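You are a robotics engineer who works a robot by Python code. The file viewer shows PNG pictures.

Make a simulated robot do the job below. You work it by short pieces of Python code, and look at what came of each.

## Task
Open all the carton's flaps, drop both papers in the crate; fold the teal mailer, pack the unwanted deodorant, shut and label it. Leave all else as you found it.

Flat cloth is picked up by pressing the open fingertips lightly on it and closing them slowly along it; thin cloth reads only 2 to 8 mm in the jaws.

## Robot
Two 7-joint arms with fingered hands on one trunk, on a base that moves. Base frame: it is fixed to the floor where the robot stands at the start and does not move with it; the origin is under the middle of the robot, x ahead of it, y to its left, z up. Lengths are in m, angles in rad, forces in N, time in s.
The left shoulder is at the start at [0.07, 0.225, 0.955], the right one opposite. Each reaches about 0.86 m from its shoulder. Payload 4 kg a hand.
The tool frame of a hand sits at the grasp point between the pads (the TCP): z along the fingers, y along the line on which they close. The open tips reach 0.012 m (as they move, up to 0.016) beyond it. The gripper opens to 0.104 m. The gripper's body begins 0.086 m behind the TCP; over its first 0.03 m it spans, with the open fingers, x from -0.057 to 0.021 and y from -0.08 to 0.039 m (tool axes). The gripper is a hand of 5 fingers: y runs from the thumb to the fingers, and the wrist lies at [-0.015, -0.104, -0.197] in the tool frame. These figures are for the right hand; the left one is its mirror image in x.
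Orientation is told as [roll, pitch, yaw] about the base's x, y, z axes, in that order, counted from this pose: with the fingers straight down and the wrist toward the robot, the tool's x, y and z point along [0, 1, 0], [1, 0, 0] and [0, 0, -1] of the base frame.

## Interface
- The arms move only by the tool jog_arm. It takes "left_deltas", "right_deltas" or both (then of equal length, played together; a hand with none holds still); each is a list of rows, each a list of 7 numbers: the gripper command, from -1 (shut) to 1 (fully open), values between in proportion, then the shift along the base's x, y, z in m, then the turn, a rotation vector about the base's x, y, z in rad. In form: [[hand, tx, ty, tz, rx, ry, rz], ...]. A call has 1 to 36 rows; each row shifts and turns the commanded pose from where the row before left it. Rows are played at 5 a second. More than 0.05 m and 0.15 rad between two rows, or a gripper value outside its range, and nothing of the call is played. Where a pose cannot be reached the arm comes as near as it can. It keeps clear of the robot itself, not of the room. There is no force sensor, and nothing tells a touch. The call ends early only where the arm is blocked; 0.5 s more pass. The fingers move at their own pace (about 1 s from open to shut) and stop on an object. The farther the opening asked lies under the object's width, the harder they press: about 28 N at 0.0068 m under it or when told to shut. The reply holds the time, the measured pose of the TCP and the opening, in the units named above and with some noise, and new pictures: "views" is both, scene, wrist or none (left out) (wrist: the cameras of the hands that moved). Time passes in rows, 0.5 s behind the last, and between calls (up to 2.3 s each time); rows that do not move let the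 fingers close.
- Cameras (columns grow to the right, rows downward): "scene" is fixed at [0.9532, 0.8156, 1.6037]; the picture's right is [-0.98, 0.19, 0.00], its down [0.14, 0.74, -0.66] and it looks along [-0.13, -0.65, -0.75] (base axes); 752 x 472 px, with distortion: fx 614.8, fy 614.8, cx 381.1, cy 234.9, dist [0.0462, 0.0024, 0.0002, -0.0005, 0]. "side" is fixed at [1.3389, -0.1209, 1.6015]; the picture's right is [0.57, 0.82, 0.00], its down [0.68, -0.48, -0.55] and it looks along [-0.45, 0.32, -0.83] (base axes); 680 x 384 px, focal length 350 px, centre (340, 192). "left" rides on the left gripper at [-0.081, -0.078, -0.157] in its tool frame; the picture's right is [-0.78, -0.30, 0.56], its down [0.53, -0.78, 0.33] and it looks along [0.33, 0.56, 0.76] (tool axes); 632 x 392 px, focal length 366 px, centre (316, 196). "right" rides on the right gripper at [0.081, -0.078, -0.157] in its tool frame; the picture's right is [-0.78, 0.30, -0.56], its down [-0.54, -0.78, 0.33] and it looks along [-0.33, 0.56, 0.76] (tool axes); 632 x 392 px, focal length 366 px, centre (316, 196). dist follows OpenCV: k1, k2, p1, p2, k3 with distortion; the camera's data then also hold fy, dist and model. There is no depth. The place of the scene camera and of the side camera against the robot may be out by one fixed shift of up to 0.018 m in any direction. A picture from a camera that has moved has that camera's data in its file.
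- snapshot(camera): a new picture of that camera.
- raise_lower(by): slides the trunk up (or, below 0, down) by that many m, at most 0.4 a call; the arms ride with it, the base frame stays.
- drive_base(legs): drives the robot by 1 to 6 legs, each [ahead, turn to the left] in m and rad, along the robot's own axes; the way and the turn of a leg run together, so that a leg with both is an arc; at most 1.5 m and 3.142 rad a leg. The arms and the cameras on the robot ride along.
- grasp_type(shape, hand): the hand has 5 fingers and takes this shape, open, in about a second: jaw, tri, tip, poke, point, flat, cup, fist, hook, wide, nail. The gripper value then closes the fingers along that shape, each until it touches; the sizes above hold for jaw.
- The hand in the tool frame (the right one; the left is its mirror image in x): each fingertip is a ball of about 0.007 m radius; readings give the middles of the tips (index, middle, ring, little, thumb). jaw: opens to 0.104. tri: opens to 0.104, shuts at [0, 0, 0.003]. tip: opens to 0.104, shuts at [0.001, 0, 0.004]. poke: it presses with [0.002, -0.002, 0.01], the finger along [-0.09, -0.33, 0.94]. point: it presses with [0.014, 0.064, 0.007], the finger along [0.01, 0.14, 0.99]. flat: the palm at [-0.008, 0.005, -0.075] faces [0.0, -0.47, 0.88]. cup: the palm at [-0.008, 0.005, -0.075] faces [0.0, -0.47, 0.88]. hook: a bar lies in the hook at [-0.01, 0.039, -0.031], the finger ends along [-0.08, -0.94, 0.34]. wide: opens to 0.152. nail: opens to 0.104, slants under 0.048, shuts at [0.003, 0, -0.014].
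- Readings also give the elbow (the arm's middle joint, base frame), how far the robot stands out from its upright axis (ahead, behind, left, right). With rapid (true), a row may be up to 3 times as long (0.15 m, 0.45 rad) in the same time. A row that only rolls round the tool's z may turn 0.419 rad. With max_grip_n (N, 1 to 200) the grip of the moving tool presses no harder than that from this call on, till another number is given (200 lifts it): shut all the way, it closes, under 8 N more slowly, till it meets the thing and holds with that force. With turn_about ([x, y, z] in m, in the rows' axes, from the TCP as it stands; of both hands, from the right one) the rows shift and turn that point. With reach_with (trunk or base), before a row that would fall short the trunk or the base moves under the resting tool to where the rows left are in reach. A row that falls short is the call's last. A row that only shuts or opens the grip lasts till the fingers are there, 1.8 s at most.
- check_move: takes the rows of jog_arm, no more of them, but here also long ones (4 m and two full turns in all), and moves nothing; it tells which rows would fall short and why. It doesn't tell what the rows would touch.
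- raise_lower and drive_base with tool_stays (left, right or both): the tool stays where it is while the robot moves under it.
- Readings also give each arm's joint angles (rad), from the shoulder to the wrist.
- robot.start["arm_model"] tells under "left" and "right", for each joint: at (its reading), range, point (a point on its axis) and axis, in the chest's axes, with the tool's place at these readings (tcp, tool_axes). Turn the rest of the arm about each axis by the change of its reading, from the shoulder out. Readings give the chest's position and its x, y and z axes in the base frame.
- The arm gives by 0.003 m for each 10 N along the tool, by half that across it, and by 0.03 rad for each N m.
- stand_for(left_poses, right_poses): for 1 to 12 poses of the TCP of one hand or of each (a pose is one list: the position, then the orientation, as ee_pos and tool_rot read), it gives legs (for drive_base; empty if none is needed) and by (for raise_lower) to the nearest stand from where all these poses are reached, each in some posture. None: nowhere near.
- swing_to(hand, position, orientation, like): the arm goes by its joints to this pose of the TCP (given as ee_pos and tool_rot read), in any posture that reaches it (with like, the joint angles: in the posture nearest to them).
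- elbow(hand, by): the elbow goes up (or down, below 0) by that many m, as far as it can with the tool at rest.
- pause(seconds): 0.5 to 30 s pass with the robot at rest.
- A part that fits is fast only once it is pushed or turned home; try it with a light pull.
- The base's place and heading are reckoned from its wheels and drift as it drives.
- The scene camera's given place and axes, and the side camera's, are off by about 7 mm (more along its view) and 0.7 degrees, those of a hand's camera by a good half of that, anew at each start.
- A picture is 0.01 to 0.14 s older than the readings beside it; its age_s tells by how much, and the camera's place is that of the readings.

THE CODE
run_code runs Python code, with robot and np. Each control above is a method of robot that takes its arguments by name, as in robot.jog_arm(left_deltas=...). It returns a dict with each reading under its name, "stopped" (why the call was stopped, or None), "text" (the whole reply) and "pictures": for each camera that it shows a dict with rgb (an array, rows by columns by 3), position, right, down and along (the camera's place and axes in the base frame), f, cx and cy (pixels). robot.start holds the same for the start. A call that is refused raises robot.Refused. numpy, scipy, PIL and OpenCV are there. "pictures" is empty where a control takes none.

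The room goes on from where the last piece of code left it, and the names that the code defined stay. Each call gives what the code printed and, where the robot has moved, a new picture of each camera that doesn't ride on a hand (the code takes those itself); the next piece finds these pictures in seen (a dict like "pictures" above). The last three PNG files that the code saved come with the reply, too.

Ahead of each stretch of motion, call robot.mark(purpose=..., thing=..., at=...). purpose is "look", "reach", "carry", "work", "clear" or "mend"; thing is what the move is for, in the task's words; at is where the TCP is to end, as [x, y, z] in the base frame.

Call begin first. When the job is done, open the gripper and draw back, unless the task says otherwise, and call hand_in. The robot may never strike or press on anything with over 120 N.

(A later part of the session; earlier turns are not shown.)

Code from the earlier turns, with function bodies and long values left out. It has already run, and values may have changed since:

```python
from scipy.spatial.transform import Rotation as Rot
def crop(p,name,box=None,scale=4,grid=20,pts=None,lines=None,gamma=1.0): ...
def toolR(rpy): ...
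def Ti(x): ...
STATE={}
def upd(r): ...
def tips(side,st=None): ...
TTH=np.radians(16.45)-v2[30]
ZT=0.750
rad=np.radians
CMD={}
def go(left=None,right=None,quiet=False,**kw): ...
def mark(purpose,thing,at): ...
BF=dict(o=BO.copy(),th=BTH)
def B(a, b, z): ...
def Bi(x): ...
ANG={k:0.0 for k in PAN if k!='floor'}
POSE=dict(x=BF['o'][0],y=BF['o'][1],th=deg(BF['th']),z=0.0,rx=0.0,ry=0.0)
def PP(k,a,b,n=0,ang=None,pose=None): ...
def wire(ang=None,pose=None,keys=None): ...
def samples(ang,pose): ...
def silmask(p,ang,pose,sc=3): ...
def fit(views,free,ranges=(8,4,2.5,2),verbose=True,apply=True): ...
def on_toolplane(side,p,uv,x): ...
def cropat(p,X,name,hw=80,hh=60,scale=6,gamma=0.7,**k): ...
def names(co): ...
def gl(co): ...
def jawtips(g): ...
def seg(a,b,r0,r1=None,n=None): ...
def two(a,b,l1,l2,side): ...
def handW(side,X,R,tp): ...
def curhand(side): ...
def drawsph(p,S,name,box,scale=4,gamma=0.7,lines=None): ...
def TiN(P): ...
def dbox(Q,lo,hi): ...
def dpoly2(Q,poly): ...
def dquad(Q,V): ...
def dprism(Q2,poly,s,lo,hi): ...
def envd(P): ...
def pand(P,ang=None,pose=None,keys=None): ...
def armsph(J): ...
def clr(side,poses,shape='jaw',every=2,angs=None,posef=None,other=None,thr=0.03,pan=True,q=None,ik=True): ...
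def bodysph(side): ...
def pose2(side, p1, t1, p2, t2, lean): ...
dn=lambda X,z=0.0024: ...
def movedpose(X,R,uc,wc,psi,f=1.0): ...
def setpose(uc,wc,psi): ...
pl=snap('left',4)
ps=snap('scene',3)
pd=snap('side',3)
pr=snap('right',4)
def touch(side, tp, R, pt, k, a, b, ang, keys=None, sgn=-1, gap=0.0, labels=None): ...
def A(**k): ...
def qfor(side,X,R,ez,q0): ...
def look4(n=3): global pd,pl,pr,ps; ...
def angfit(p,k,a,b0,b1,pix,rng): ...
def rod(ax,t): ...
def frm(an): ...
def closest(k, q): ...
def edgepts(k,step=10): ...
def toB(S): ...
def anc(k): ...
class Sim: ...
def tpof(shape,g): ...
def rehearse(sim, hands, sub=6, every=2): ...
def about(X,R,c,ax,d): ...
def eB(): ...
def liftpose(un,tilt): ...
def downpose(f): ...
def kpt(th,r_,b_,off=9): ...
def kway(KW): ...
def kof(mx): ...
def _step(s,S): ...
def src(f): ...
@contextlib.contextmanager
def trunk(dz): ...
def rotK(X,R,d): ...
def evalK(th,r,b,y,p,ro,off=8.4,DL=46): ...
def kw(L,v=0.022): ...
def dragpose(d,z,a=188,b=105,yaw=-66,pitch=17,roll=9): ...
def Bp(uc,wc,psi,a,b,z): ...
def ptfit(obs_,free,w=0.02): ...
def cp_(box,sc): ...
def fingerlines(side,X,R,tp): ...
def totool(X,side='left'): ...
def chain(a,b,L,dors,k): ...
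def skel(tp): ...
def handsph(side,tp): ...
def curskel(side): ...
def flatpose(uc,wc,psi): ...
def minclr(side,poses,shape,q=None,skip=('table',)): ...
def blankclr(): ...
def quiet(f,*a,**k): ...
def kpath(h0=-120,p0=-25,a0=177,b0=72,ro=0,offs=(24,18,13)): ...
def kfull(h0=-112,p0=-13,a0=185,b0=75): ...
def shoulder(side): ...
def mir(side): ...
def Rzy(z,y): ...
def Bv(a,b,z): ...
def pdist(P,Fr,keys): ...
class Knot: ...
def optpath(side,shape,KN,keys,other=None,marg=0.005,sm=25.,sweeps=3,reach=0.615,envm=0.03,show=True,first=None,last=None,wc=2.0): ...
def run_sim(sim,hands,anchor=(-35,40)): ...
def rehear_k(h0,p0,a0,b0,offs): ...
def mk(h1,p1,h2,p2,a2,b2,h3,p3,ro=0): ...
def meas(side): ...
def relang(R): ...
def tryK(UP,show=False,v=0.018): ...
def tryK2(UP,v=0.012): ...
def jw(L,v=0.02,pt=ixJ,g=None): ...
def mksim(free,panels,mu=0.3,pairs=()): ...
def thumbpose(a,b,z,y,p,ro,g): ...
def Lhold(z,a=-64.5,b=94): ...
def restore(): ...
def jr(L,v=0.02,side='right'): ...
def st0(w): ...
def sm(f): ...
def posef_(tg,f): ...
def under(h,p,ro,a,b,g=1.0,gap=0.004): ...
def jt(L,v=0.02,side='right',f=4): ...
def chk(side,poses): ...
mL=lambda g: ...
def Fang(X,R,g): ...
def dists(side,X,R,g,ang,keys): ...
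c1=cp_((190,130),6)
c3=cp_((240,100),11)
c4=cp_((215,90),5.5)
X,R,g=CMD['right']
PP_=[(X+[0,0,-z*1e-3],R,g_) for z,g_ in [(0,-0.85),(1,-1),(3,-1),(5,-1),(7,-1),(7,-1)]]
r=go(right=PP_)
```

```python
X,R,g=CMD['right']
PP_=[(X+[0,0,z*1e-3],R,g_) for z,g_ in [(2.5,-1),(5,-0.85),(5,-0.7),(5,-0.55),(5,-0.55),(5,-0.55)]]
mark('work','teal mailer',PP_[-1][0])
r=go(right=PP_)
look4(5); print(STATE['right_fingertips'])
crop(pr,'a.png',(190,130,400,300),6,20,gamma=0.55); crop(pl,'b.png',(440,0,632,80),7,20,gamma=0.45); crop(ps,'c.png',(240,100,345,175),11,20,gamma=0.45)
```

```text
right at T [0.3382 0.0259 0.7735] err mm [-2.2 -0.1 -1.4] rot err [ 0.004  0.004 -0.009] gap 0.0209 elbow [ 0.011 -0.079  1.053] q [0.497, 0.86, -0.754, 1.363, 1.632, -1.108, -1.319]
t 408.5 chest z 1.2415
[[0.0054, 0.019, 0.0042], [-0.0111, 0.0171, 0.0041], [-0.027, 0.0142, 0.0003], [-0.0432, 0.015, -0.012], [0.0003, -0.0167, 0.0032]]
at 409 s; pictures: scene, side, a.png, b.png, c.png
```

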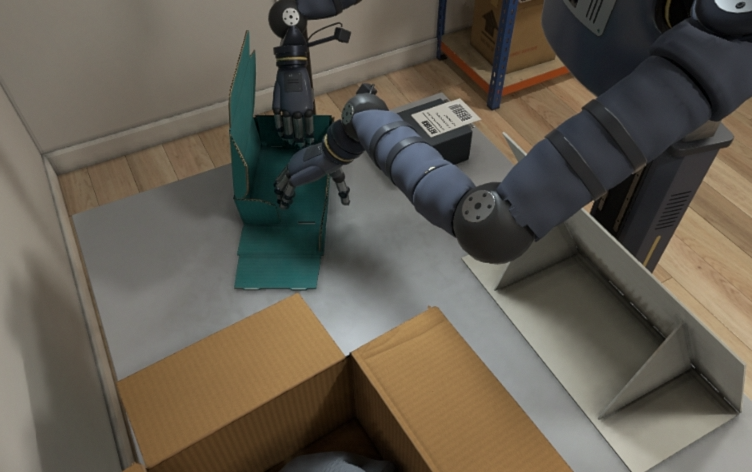

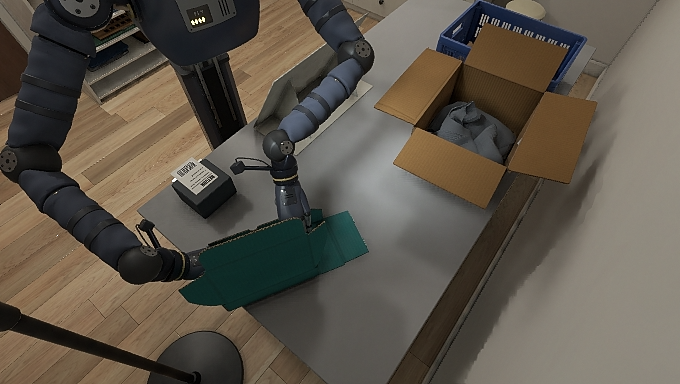

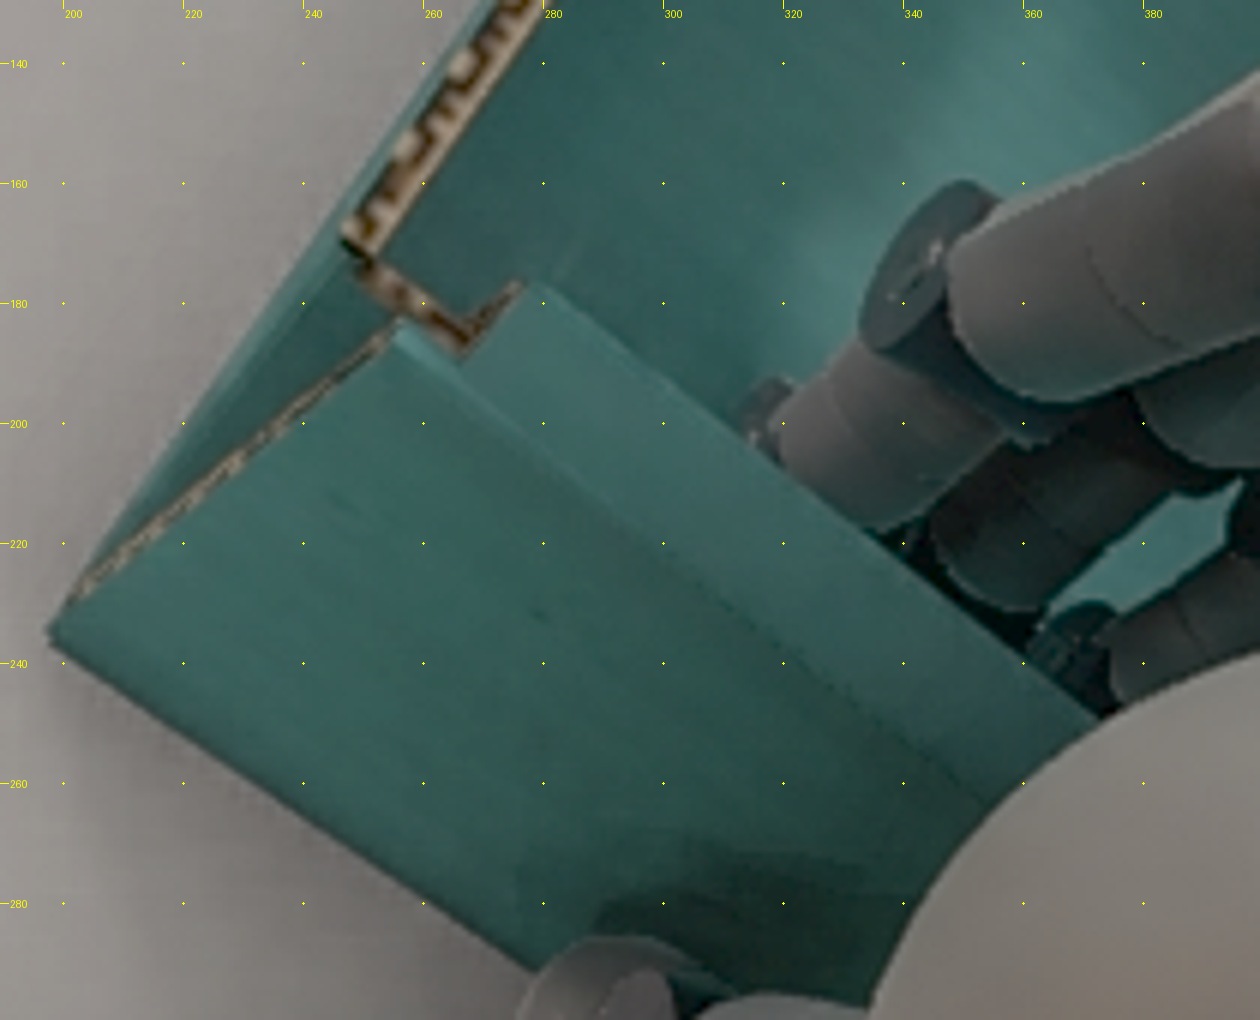

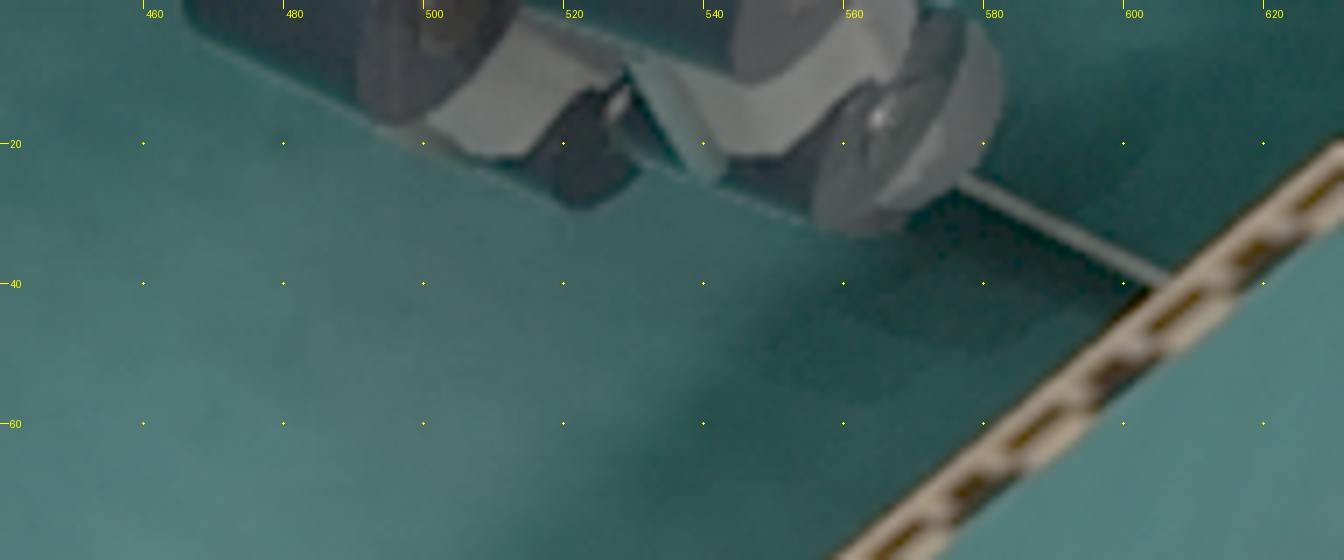

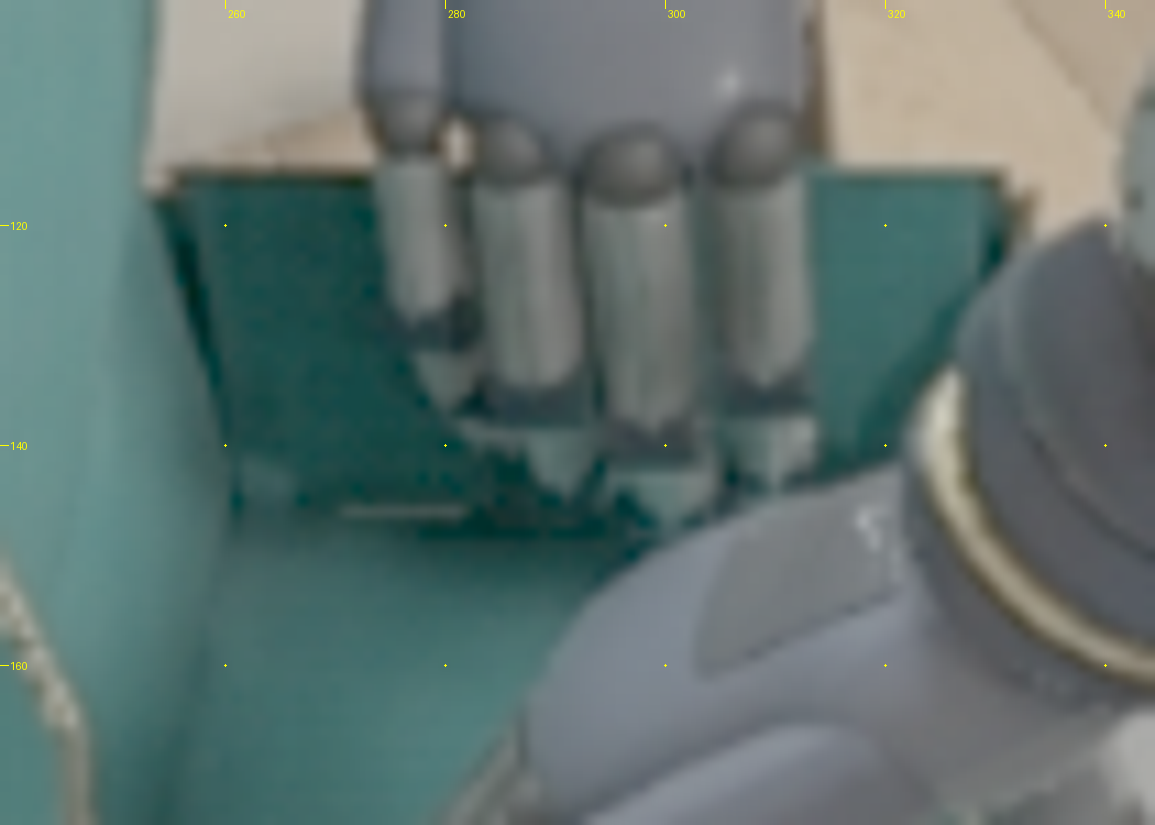

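```python
X,R,g=CMD['right']
PP_=[]
for z,g_,p in [(0,-0.7,0),(0,-0.85,0),(0,-1,0),(0,-1,0),(3,-1,0.5),(6,-1,1.2),(9,-1,2),(12,-1,2.8),(15,-1,3.5),(17,-1,4),(17,-1,4),(17,-1,4)]:
    Rn=Rot.from_rotvec(np.radians(p)*(R@np.array([1.,0,0]))).as_matrix()@R
    PP_.append((X+[0,0,-z*1e-3],Rn,g_))
print(relang(R),relang(PP_[-1][1]))
mark('work','teal mailer',PP_[-1][0])
r=go(right=PP_)
look4(5); print(STATE['right_fingertips']); print([np.round(Bi(t)) for t in tips('right')])
crop(pr,'a.png',(190,130,400,300),6,20,gamma=0.55); crop(pl,'b.png',(440,0,632,80),7,20,gamma=0.45); crop(ps,'c.png',(240,100,345,175),11,20,gamma=0.45)
```

```text
[93.5  0.   0. ] [93.5  4.   0. ]
right at T [0.3397 0.0267 0.7691] err mm [-1.   1.1 11.2] rot err [ 0.013 -0.006 -0.008] gap 0.0122 elbow [ 0.018 -0.078  1.054] q [0.522, 0.846, -0.787, 1.363, 1.559, -1.107, -1.269]
t 411.3 chest z 1.2433
[[0.0058, 0.0132, 0.0028], [-0.0101, 0.0112, 0.0032], [-0.0265, 0.0095, -0.0006], [-0.0424, 0.0123, -0.0122], [0.0007, -0.0067, 0.0012]]
[array([ -29., -102.,   16.]), array([ -13., -103.,   15.]), array([   4., -104.,   19.]), array([  19., -100.,   31.]), array([ -22., -122.,   18.])]
at 411 s; pictures: scene, side, a.png, b.png, c.png
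```

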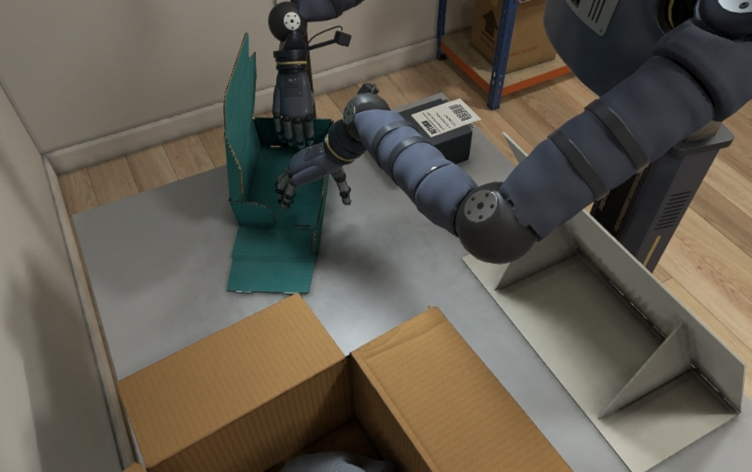

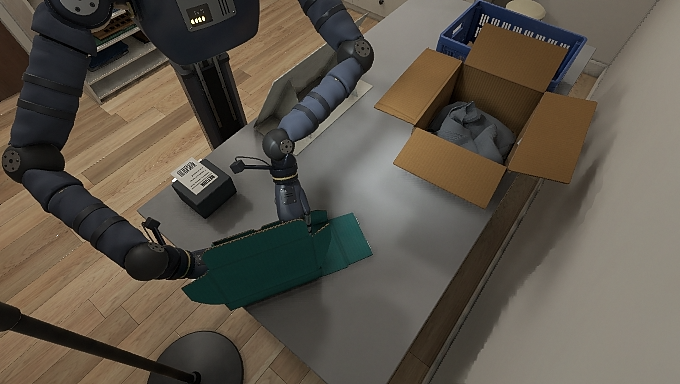

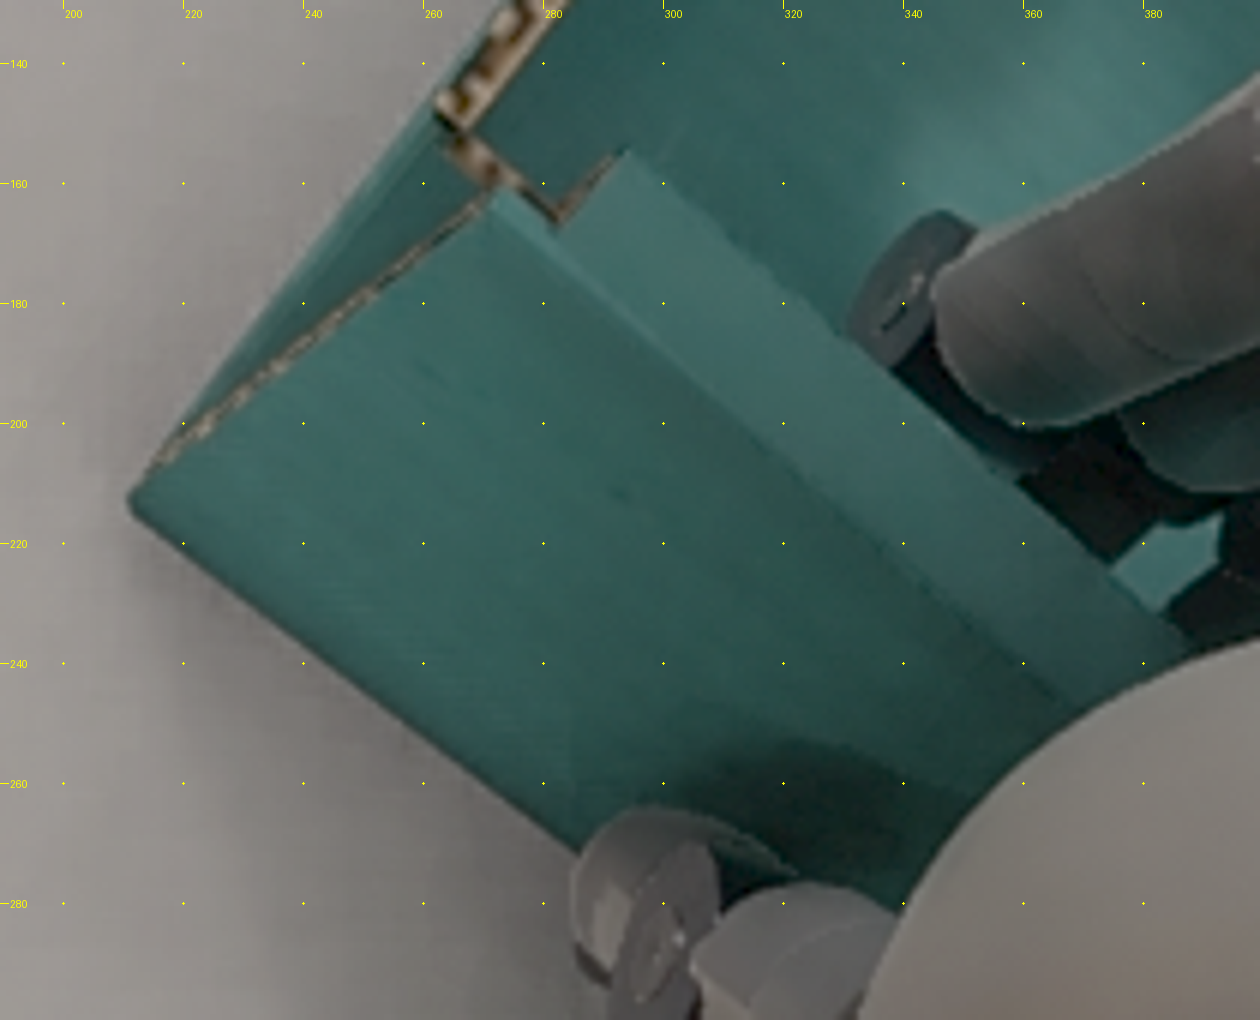

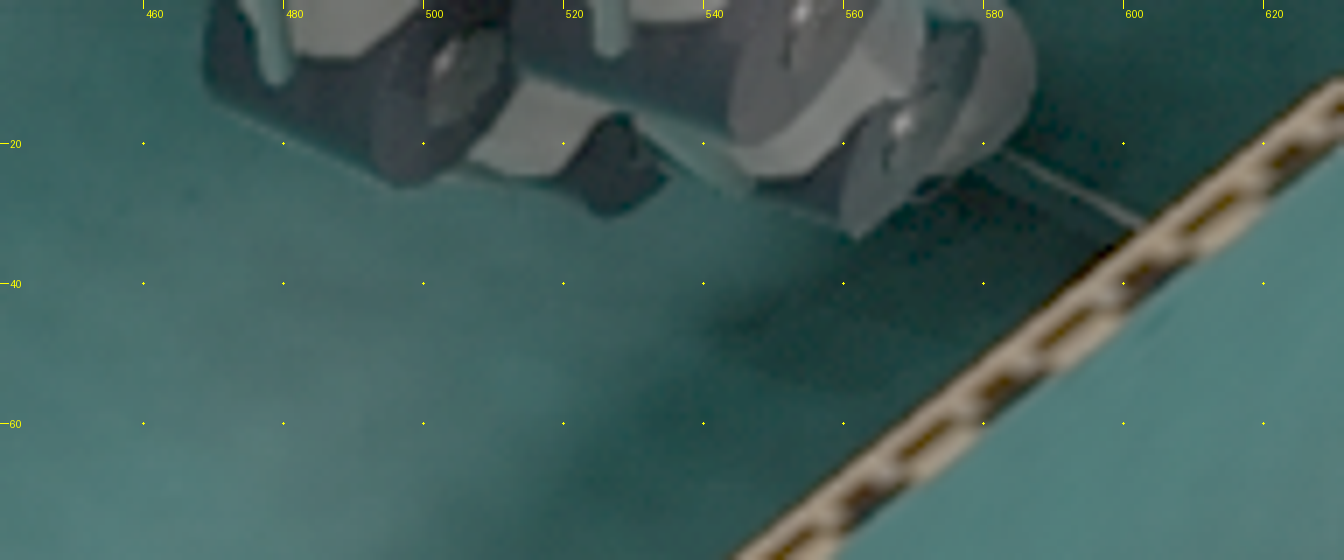

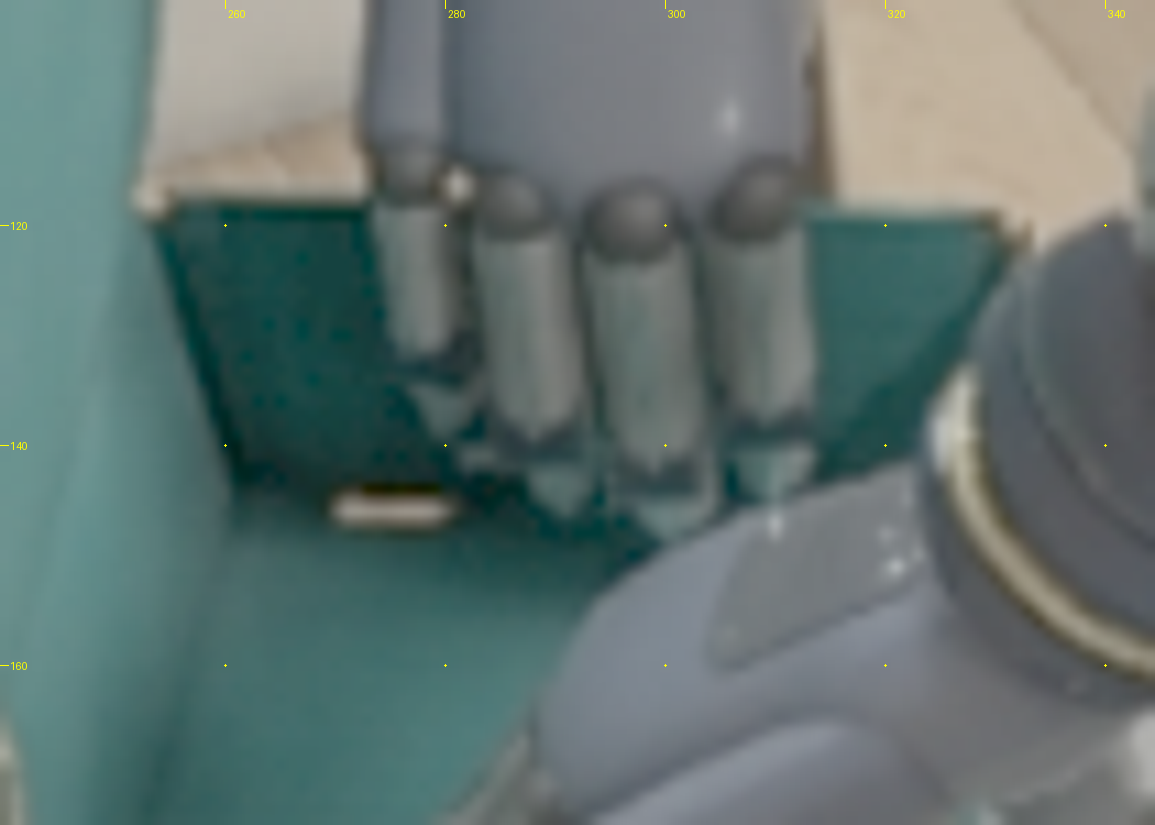

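```python
X,R,g=CMD['right']
PP_=[(X+[0,0,z*1e-3],R,g_) for z,g_ in [(4,-1),(8,-1),(12,-0.9),(13,-0.75),(13,-0.6),(13,-0.5),(13,-0.5),(13,-0.5)]]
mark('work','teal mailer',PP_[-1][0])
r=go(right=PP_)
look4(5); print(STATE['right_fingertips'])
crop(pr,'a.png',(190,130,400,300),6,20,gamma=0.55); crop(pl,'b.png',(440,0,632,80),7,20,gamma=0.45); crop(ps,'c.png',(240,100,345,175),11,20,gamma=0.45)
```

```text
right at T [0.3387 0.0243 0.7696] err mm [-1.2 -1.5 -1.3] rot err [ 0.003  0.007 -0.006] gap 0.0254 elbow [ 0.017 -0.078  1.053] q [0.524, 0.853, -0.789, 1.379, 1.55, -1.115, -1.248]
t 414.0 chest z 1.2413
[[0.0049, 0.0191, 0.0033], [-0.0112, 0.0174, 0.0034], [-0.0282, 0.0166, 0.001], [-0.0424, 0.0195, -0.0126], [0.0005, -0.0107, 0.0]]
at 414 s; pictures: scene, side, a.png, b.png, c.png
```

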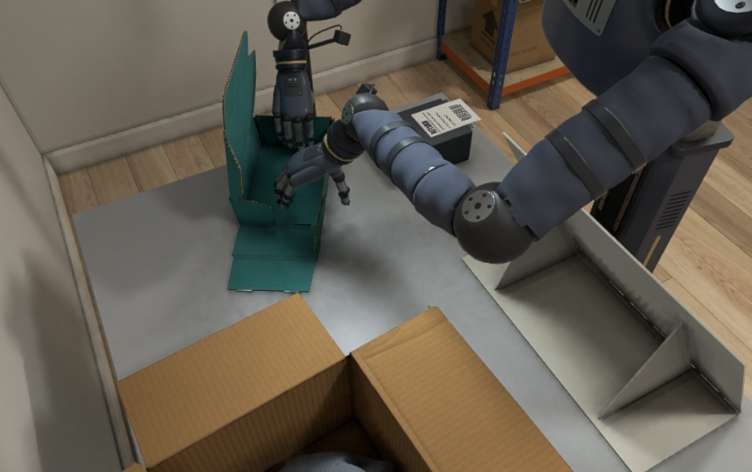

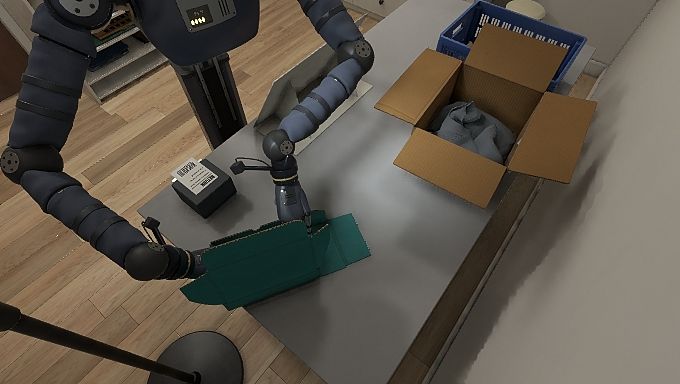

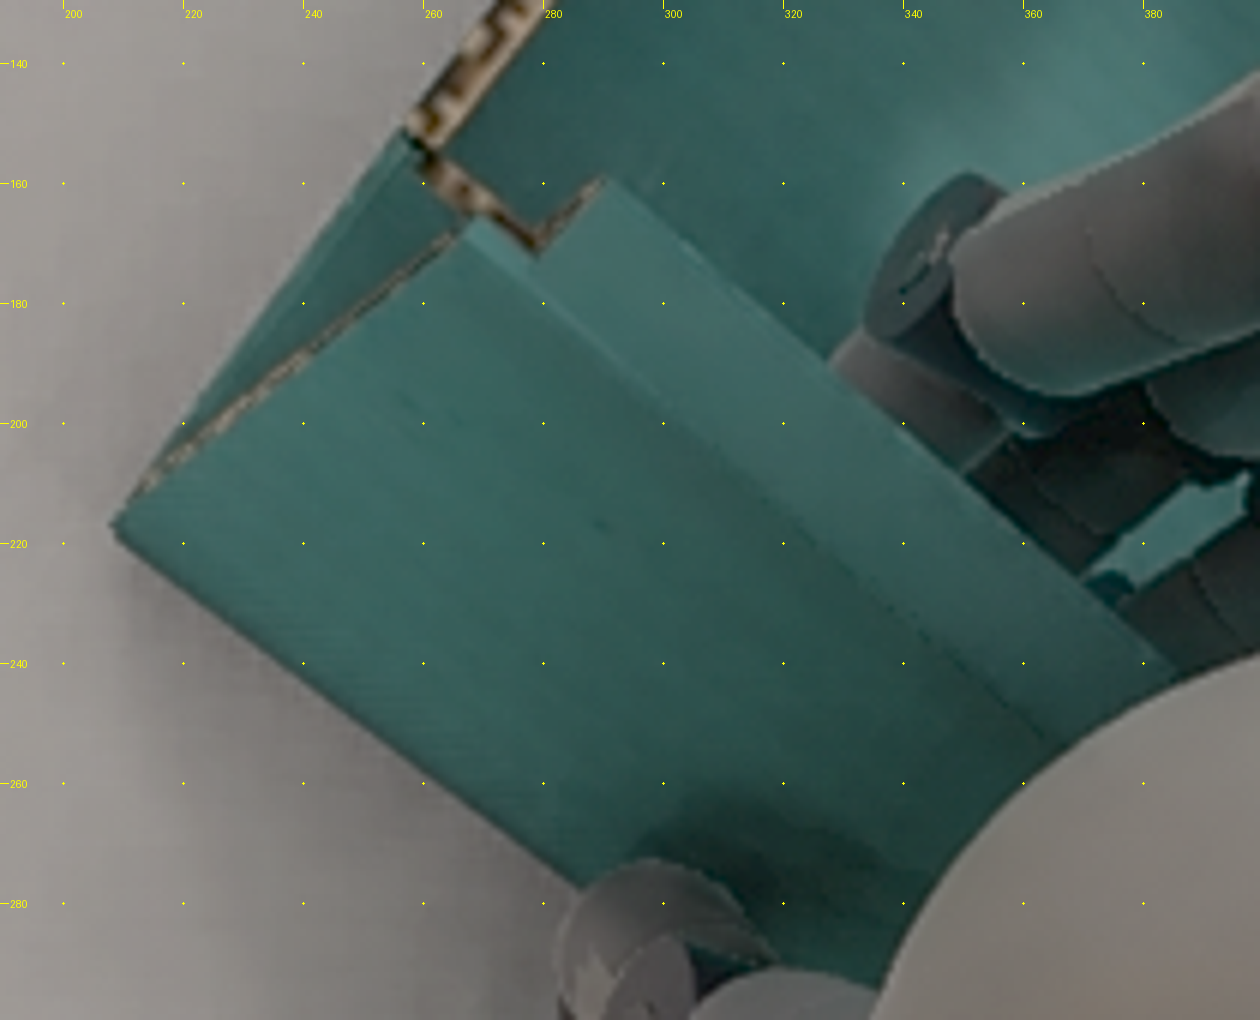

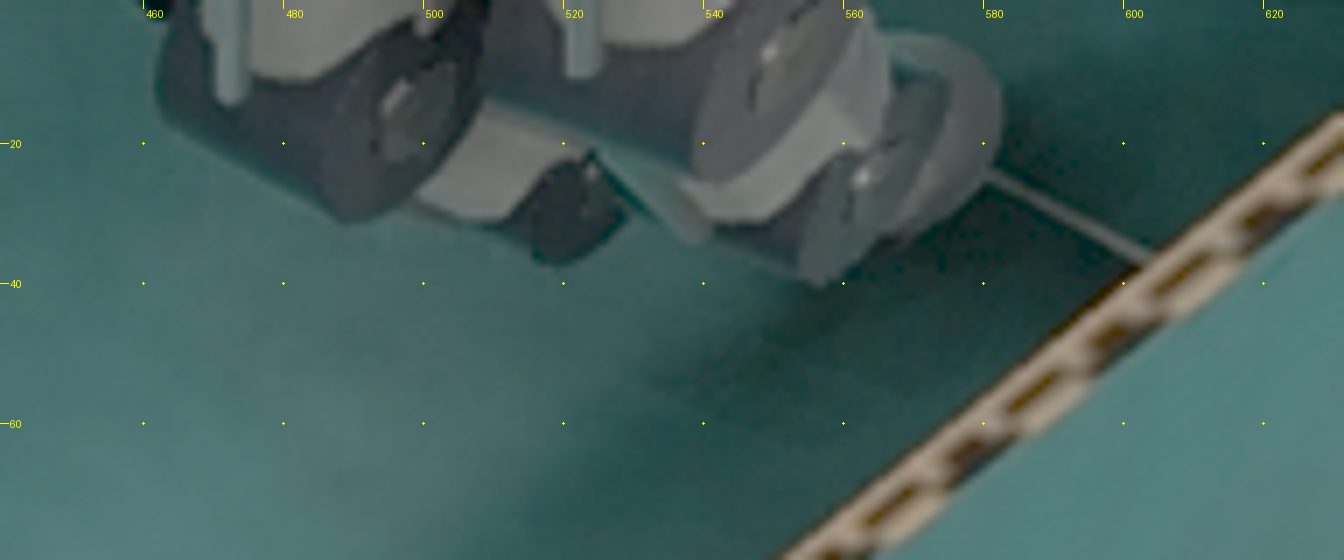

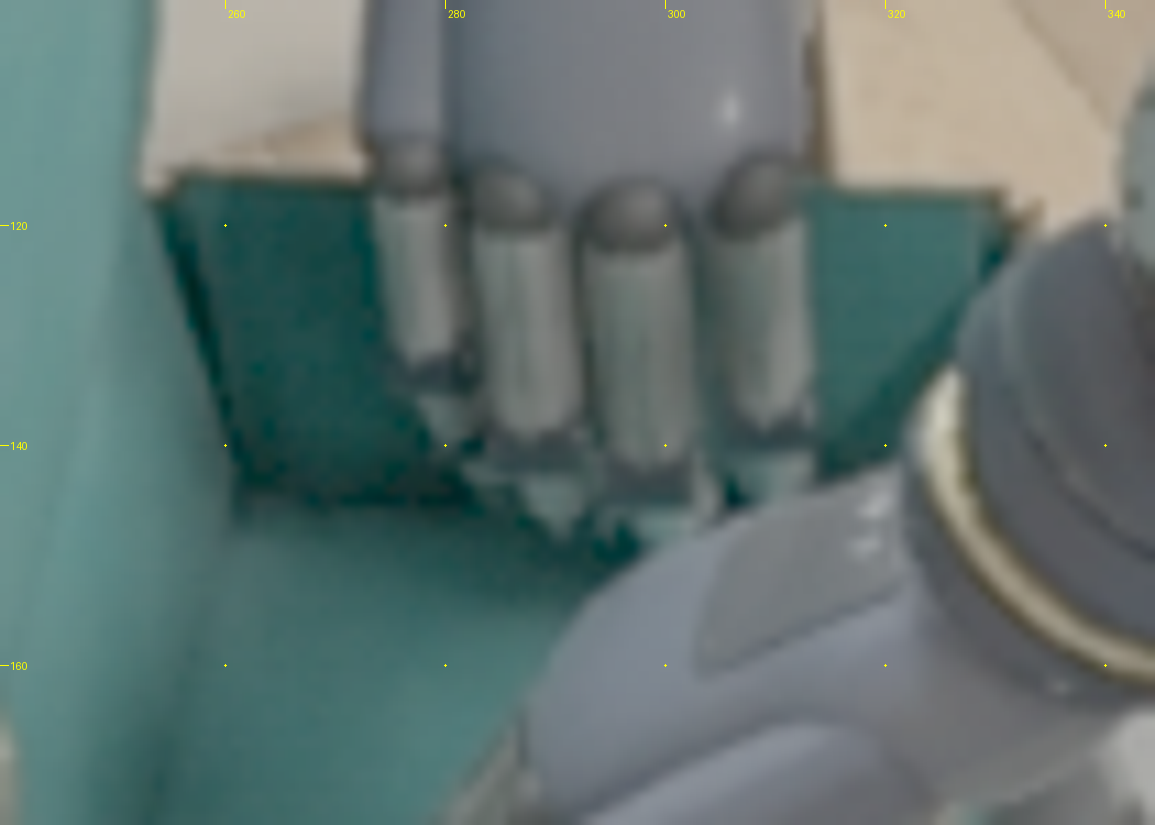

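```python
X,R,g=CMD['right']
PP_=[(X,R,g_) for g_ in (-0.38,-0.26,-0.26,-0.26)]
mark('work','teal mailer',PP_[-1][0])
r=go(right=PP_)
look4(5); print(STATE['right_fingertips'])
crop(pr,'a.png',(190,130,400,340),5,20,gamma=0.55); crop(pl,'b.png',(440,0,632,80),7,20,gamma=0.45); crop(ps,'c.png',(240,100,345,175),11,20,gamma=0.45)
```

```text
right at T [0.3386 0.0243 0.7695] err mm [-1.3 -1.5 -1.4] rot err [ 0.003  0.007 -0.006] gap 0.0383 elbow [ 0.017 -0.078  1.053] q [0.524, 0.853, -0.791, 1.379, 1.548, -1.115, -1.246]
t 416.1 chest z 1.2413
[[0.0061, 0.0287, 0.0041], [-0.0116, 0.0239, 0.0027], [-0.0279, 0.0253, 0.0], [-0.0425, 0.0251, -0.0117], [0.0005, -0.0211, 0.0025]]
at 416 s; pictures: scene, side, a.png, b.png, c.png
```

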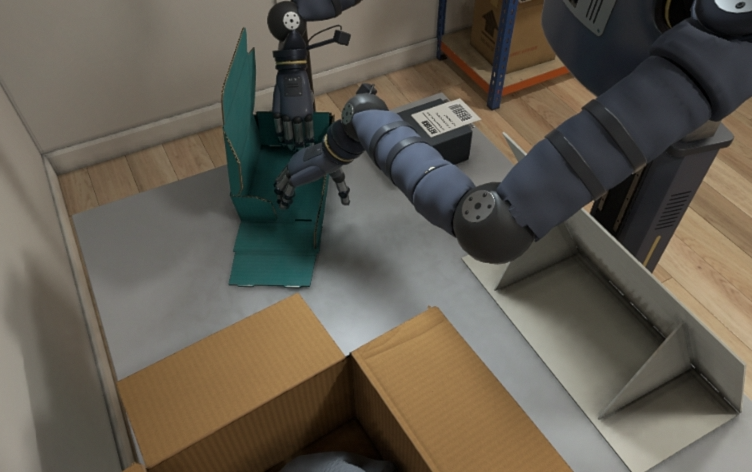

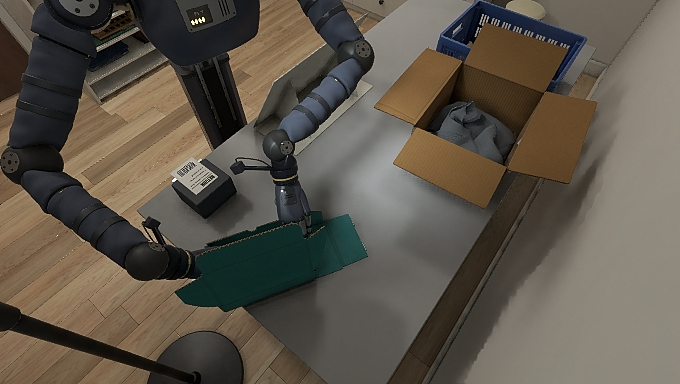

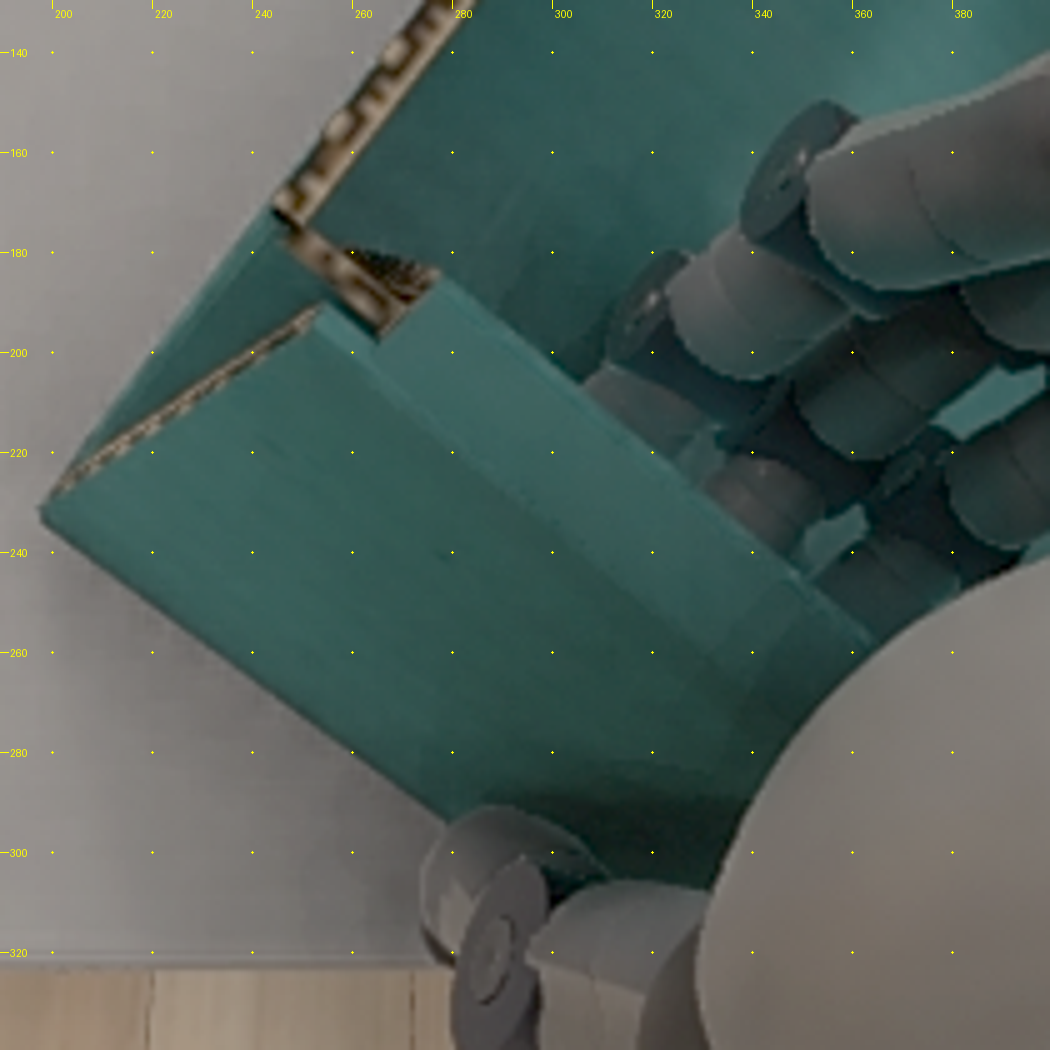

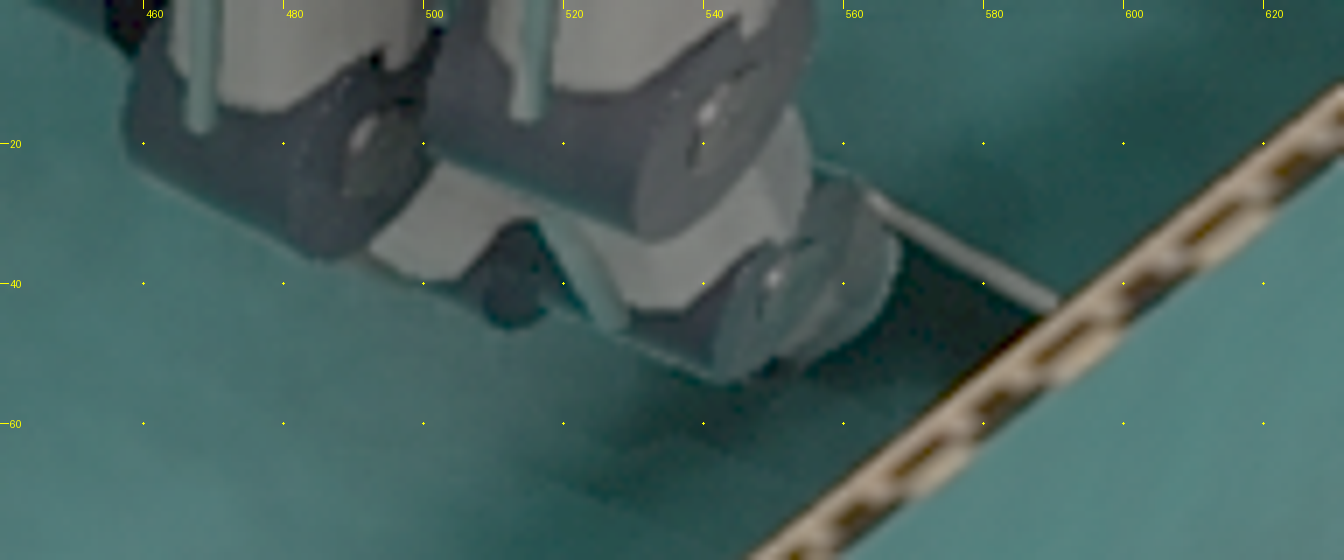

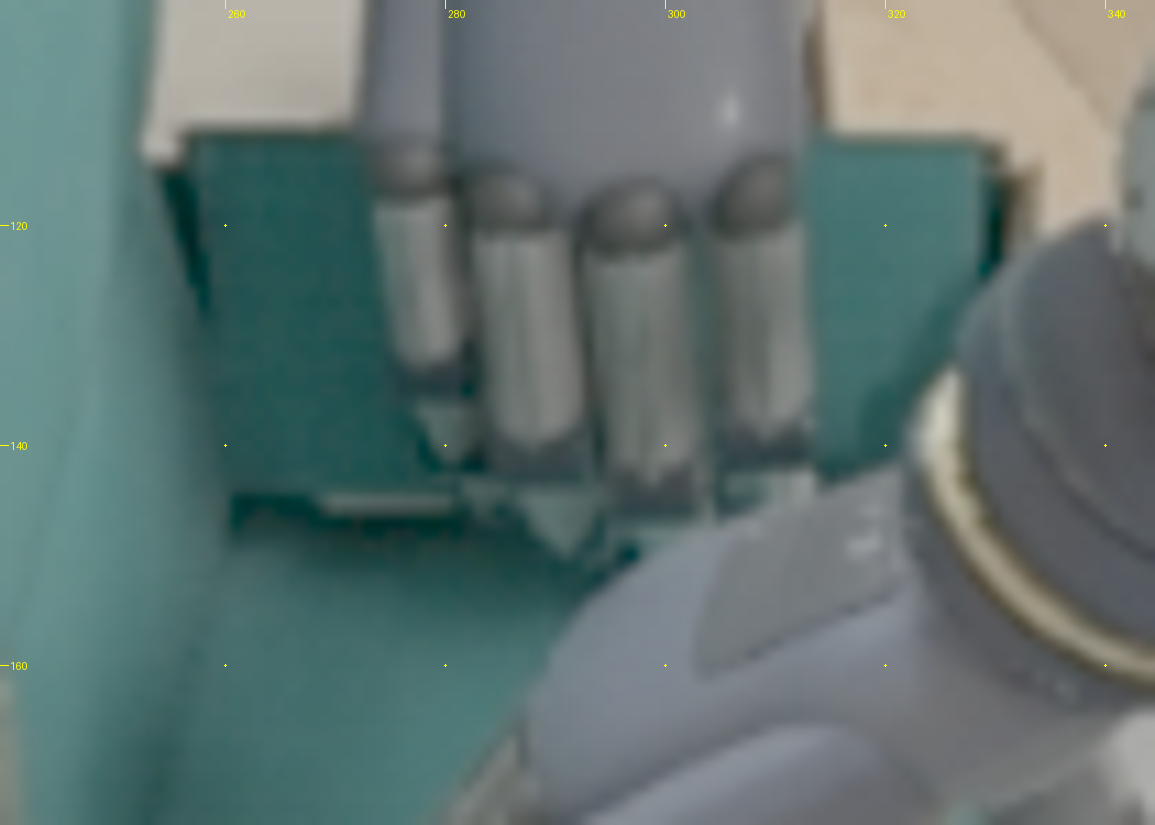

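```python
flatpose(0.412,0.103,-31); ANG.update(K=83,lid=13,F=84,R1=89,R2=66,R3=96)
fit([ps,pd],['x','y','th'],ranges=(10,6,4,2.5)); fit([ps,pd],['x','y','th','F','K','lid'],ranges=(4,2.5,2))
print('psi',POSE['th']-np.degrees(TTH)); print([np.round(Bi(t),1) for t in tips('left')],relang(toolR(STATE['left_tool_rot']))); print([np.round(Bi(t)) for t in tips('right')],relang(toolR(STATE['right_tool_rot'])))
print([np.round(Ti(B(a,b,0))[:2],3) for a,b in [(74,-116),(-74,-116)]])
c1=cp_((190,130),5); c3=cp_((240,100),11)
ptfit([(pr,'R1',-75,-185,c1(318,312)),(pr,'R2',-71,-185,c1(378,335)),(pr,'R3',-71,-191,c1(432,275)),(pr,'R3',-68,-257,c1(345,252)),(pr,'F',-142,-113,c1(290,208)),(ps,'R3',68,-257,c3(232,495)),(ps,'R3',39,-259,c3(385,505))],['R1','R2','R3','F'])
crop(ps,'a.png',(205,90,365,300),5.5,20,gamma=0.6,lines=wire()); crop(pr,'b.png',None,2,40,lines=wire(),gamma=0.6); crop(pl,'c.png',None,2,40,gamma=0.6,lines=wire())
```

```text
n {'floor': 61, 'F': 57, 'K': 60, 'FL': 18, 'KL': 10, 'KR': 10, 'L1': 33, 'R1': 27, 'R2': 20, 'L3': 76, 'R3': 11, 'lid': 28, 'DL': 24, 'DR': 56, 'tuck': 17} med res 0.4
{'x': 0.9531, 'y': -0.0837, 'th': -13.5} centre T [0.4088 0.1027 0.    ]
n {'floor': 61, 'F': 61, 'K': 61, 'FL': 16, 'FR': 1, 'KL': 10, 'KR': 11, 'L1': 33, 'R1': 25, 'R2': 19, 'L3': 76, 'R3': 10, 'lid': 28, 'DL': 24, 'DR': 57, 'tuck': 19} med res 0.37
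{'x': 0.9534, 'y': -0.0834, 'th': -13.4, 'F': 85.5, 'K': 83.2, 'lid': 13.3} centre T [0.4092 0.1029 0.    ]
psi -30.143822770096243
[array([-19. ,  80.5,  41.7]), array([-16.2,  96.8,  40.8]), array([-13.9, 113. ,  44.1]), array([-12. , 129.2,  59.9]), array([-117.1,   99.5,   46.7])] [-7.5  2.5  0. ]
[array([-31., -76.,  14.]), array([-13., -79.,  15.]), array([  3., -75.,  18.]), array([ 18., -73.,  29.]), array([ -20., -125.,   18.])] [96.8  3.9  0.4]
[array([ 0.415, -0.035]), array([0.287, 0.04 ])]
res [ 6.6  4.1  9.2  1.1  8.9  0.2  5.3  1.2  1.3 16.4  0.3  0.3  0.2  0.7]
{'R1': 92.0632, 'R2': 27.4028, 'R3': 122.1867, 'F': 89.1374}
at 416 s; pictures: a.png, b.png, c.png
```

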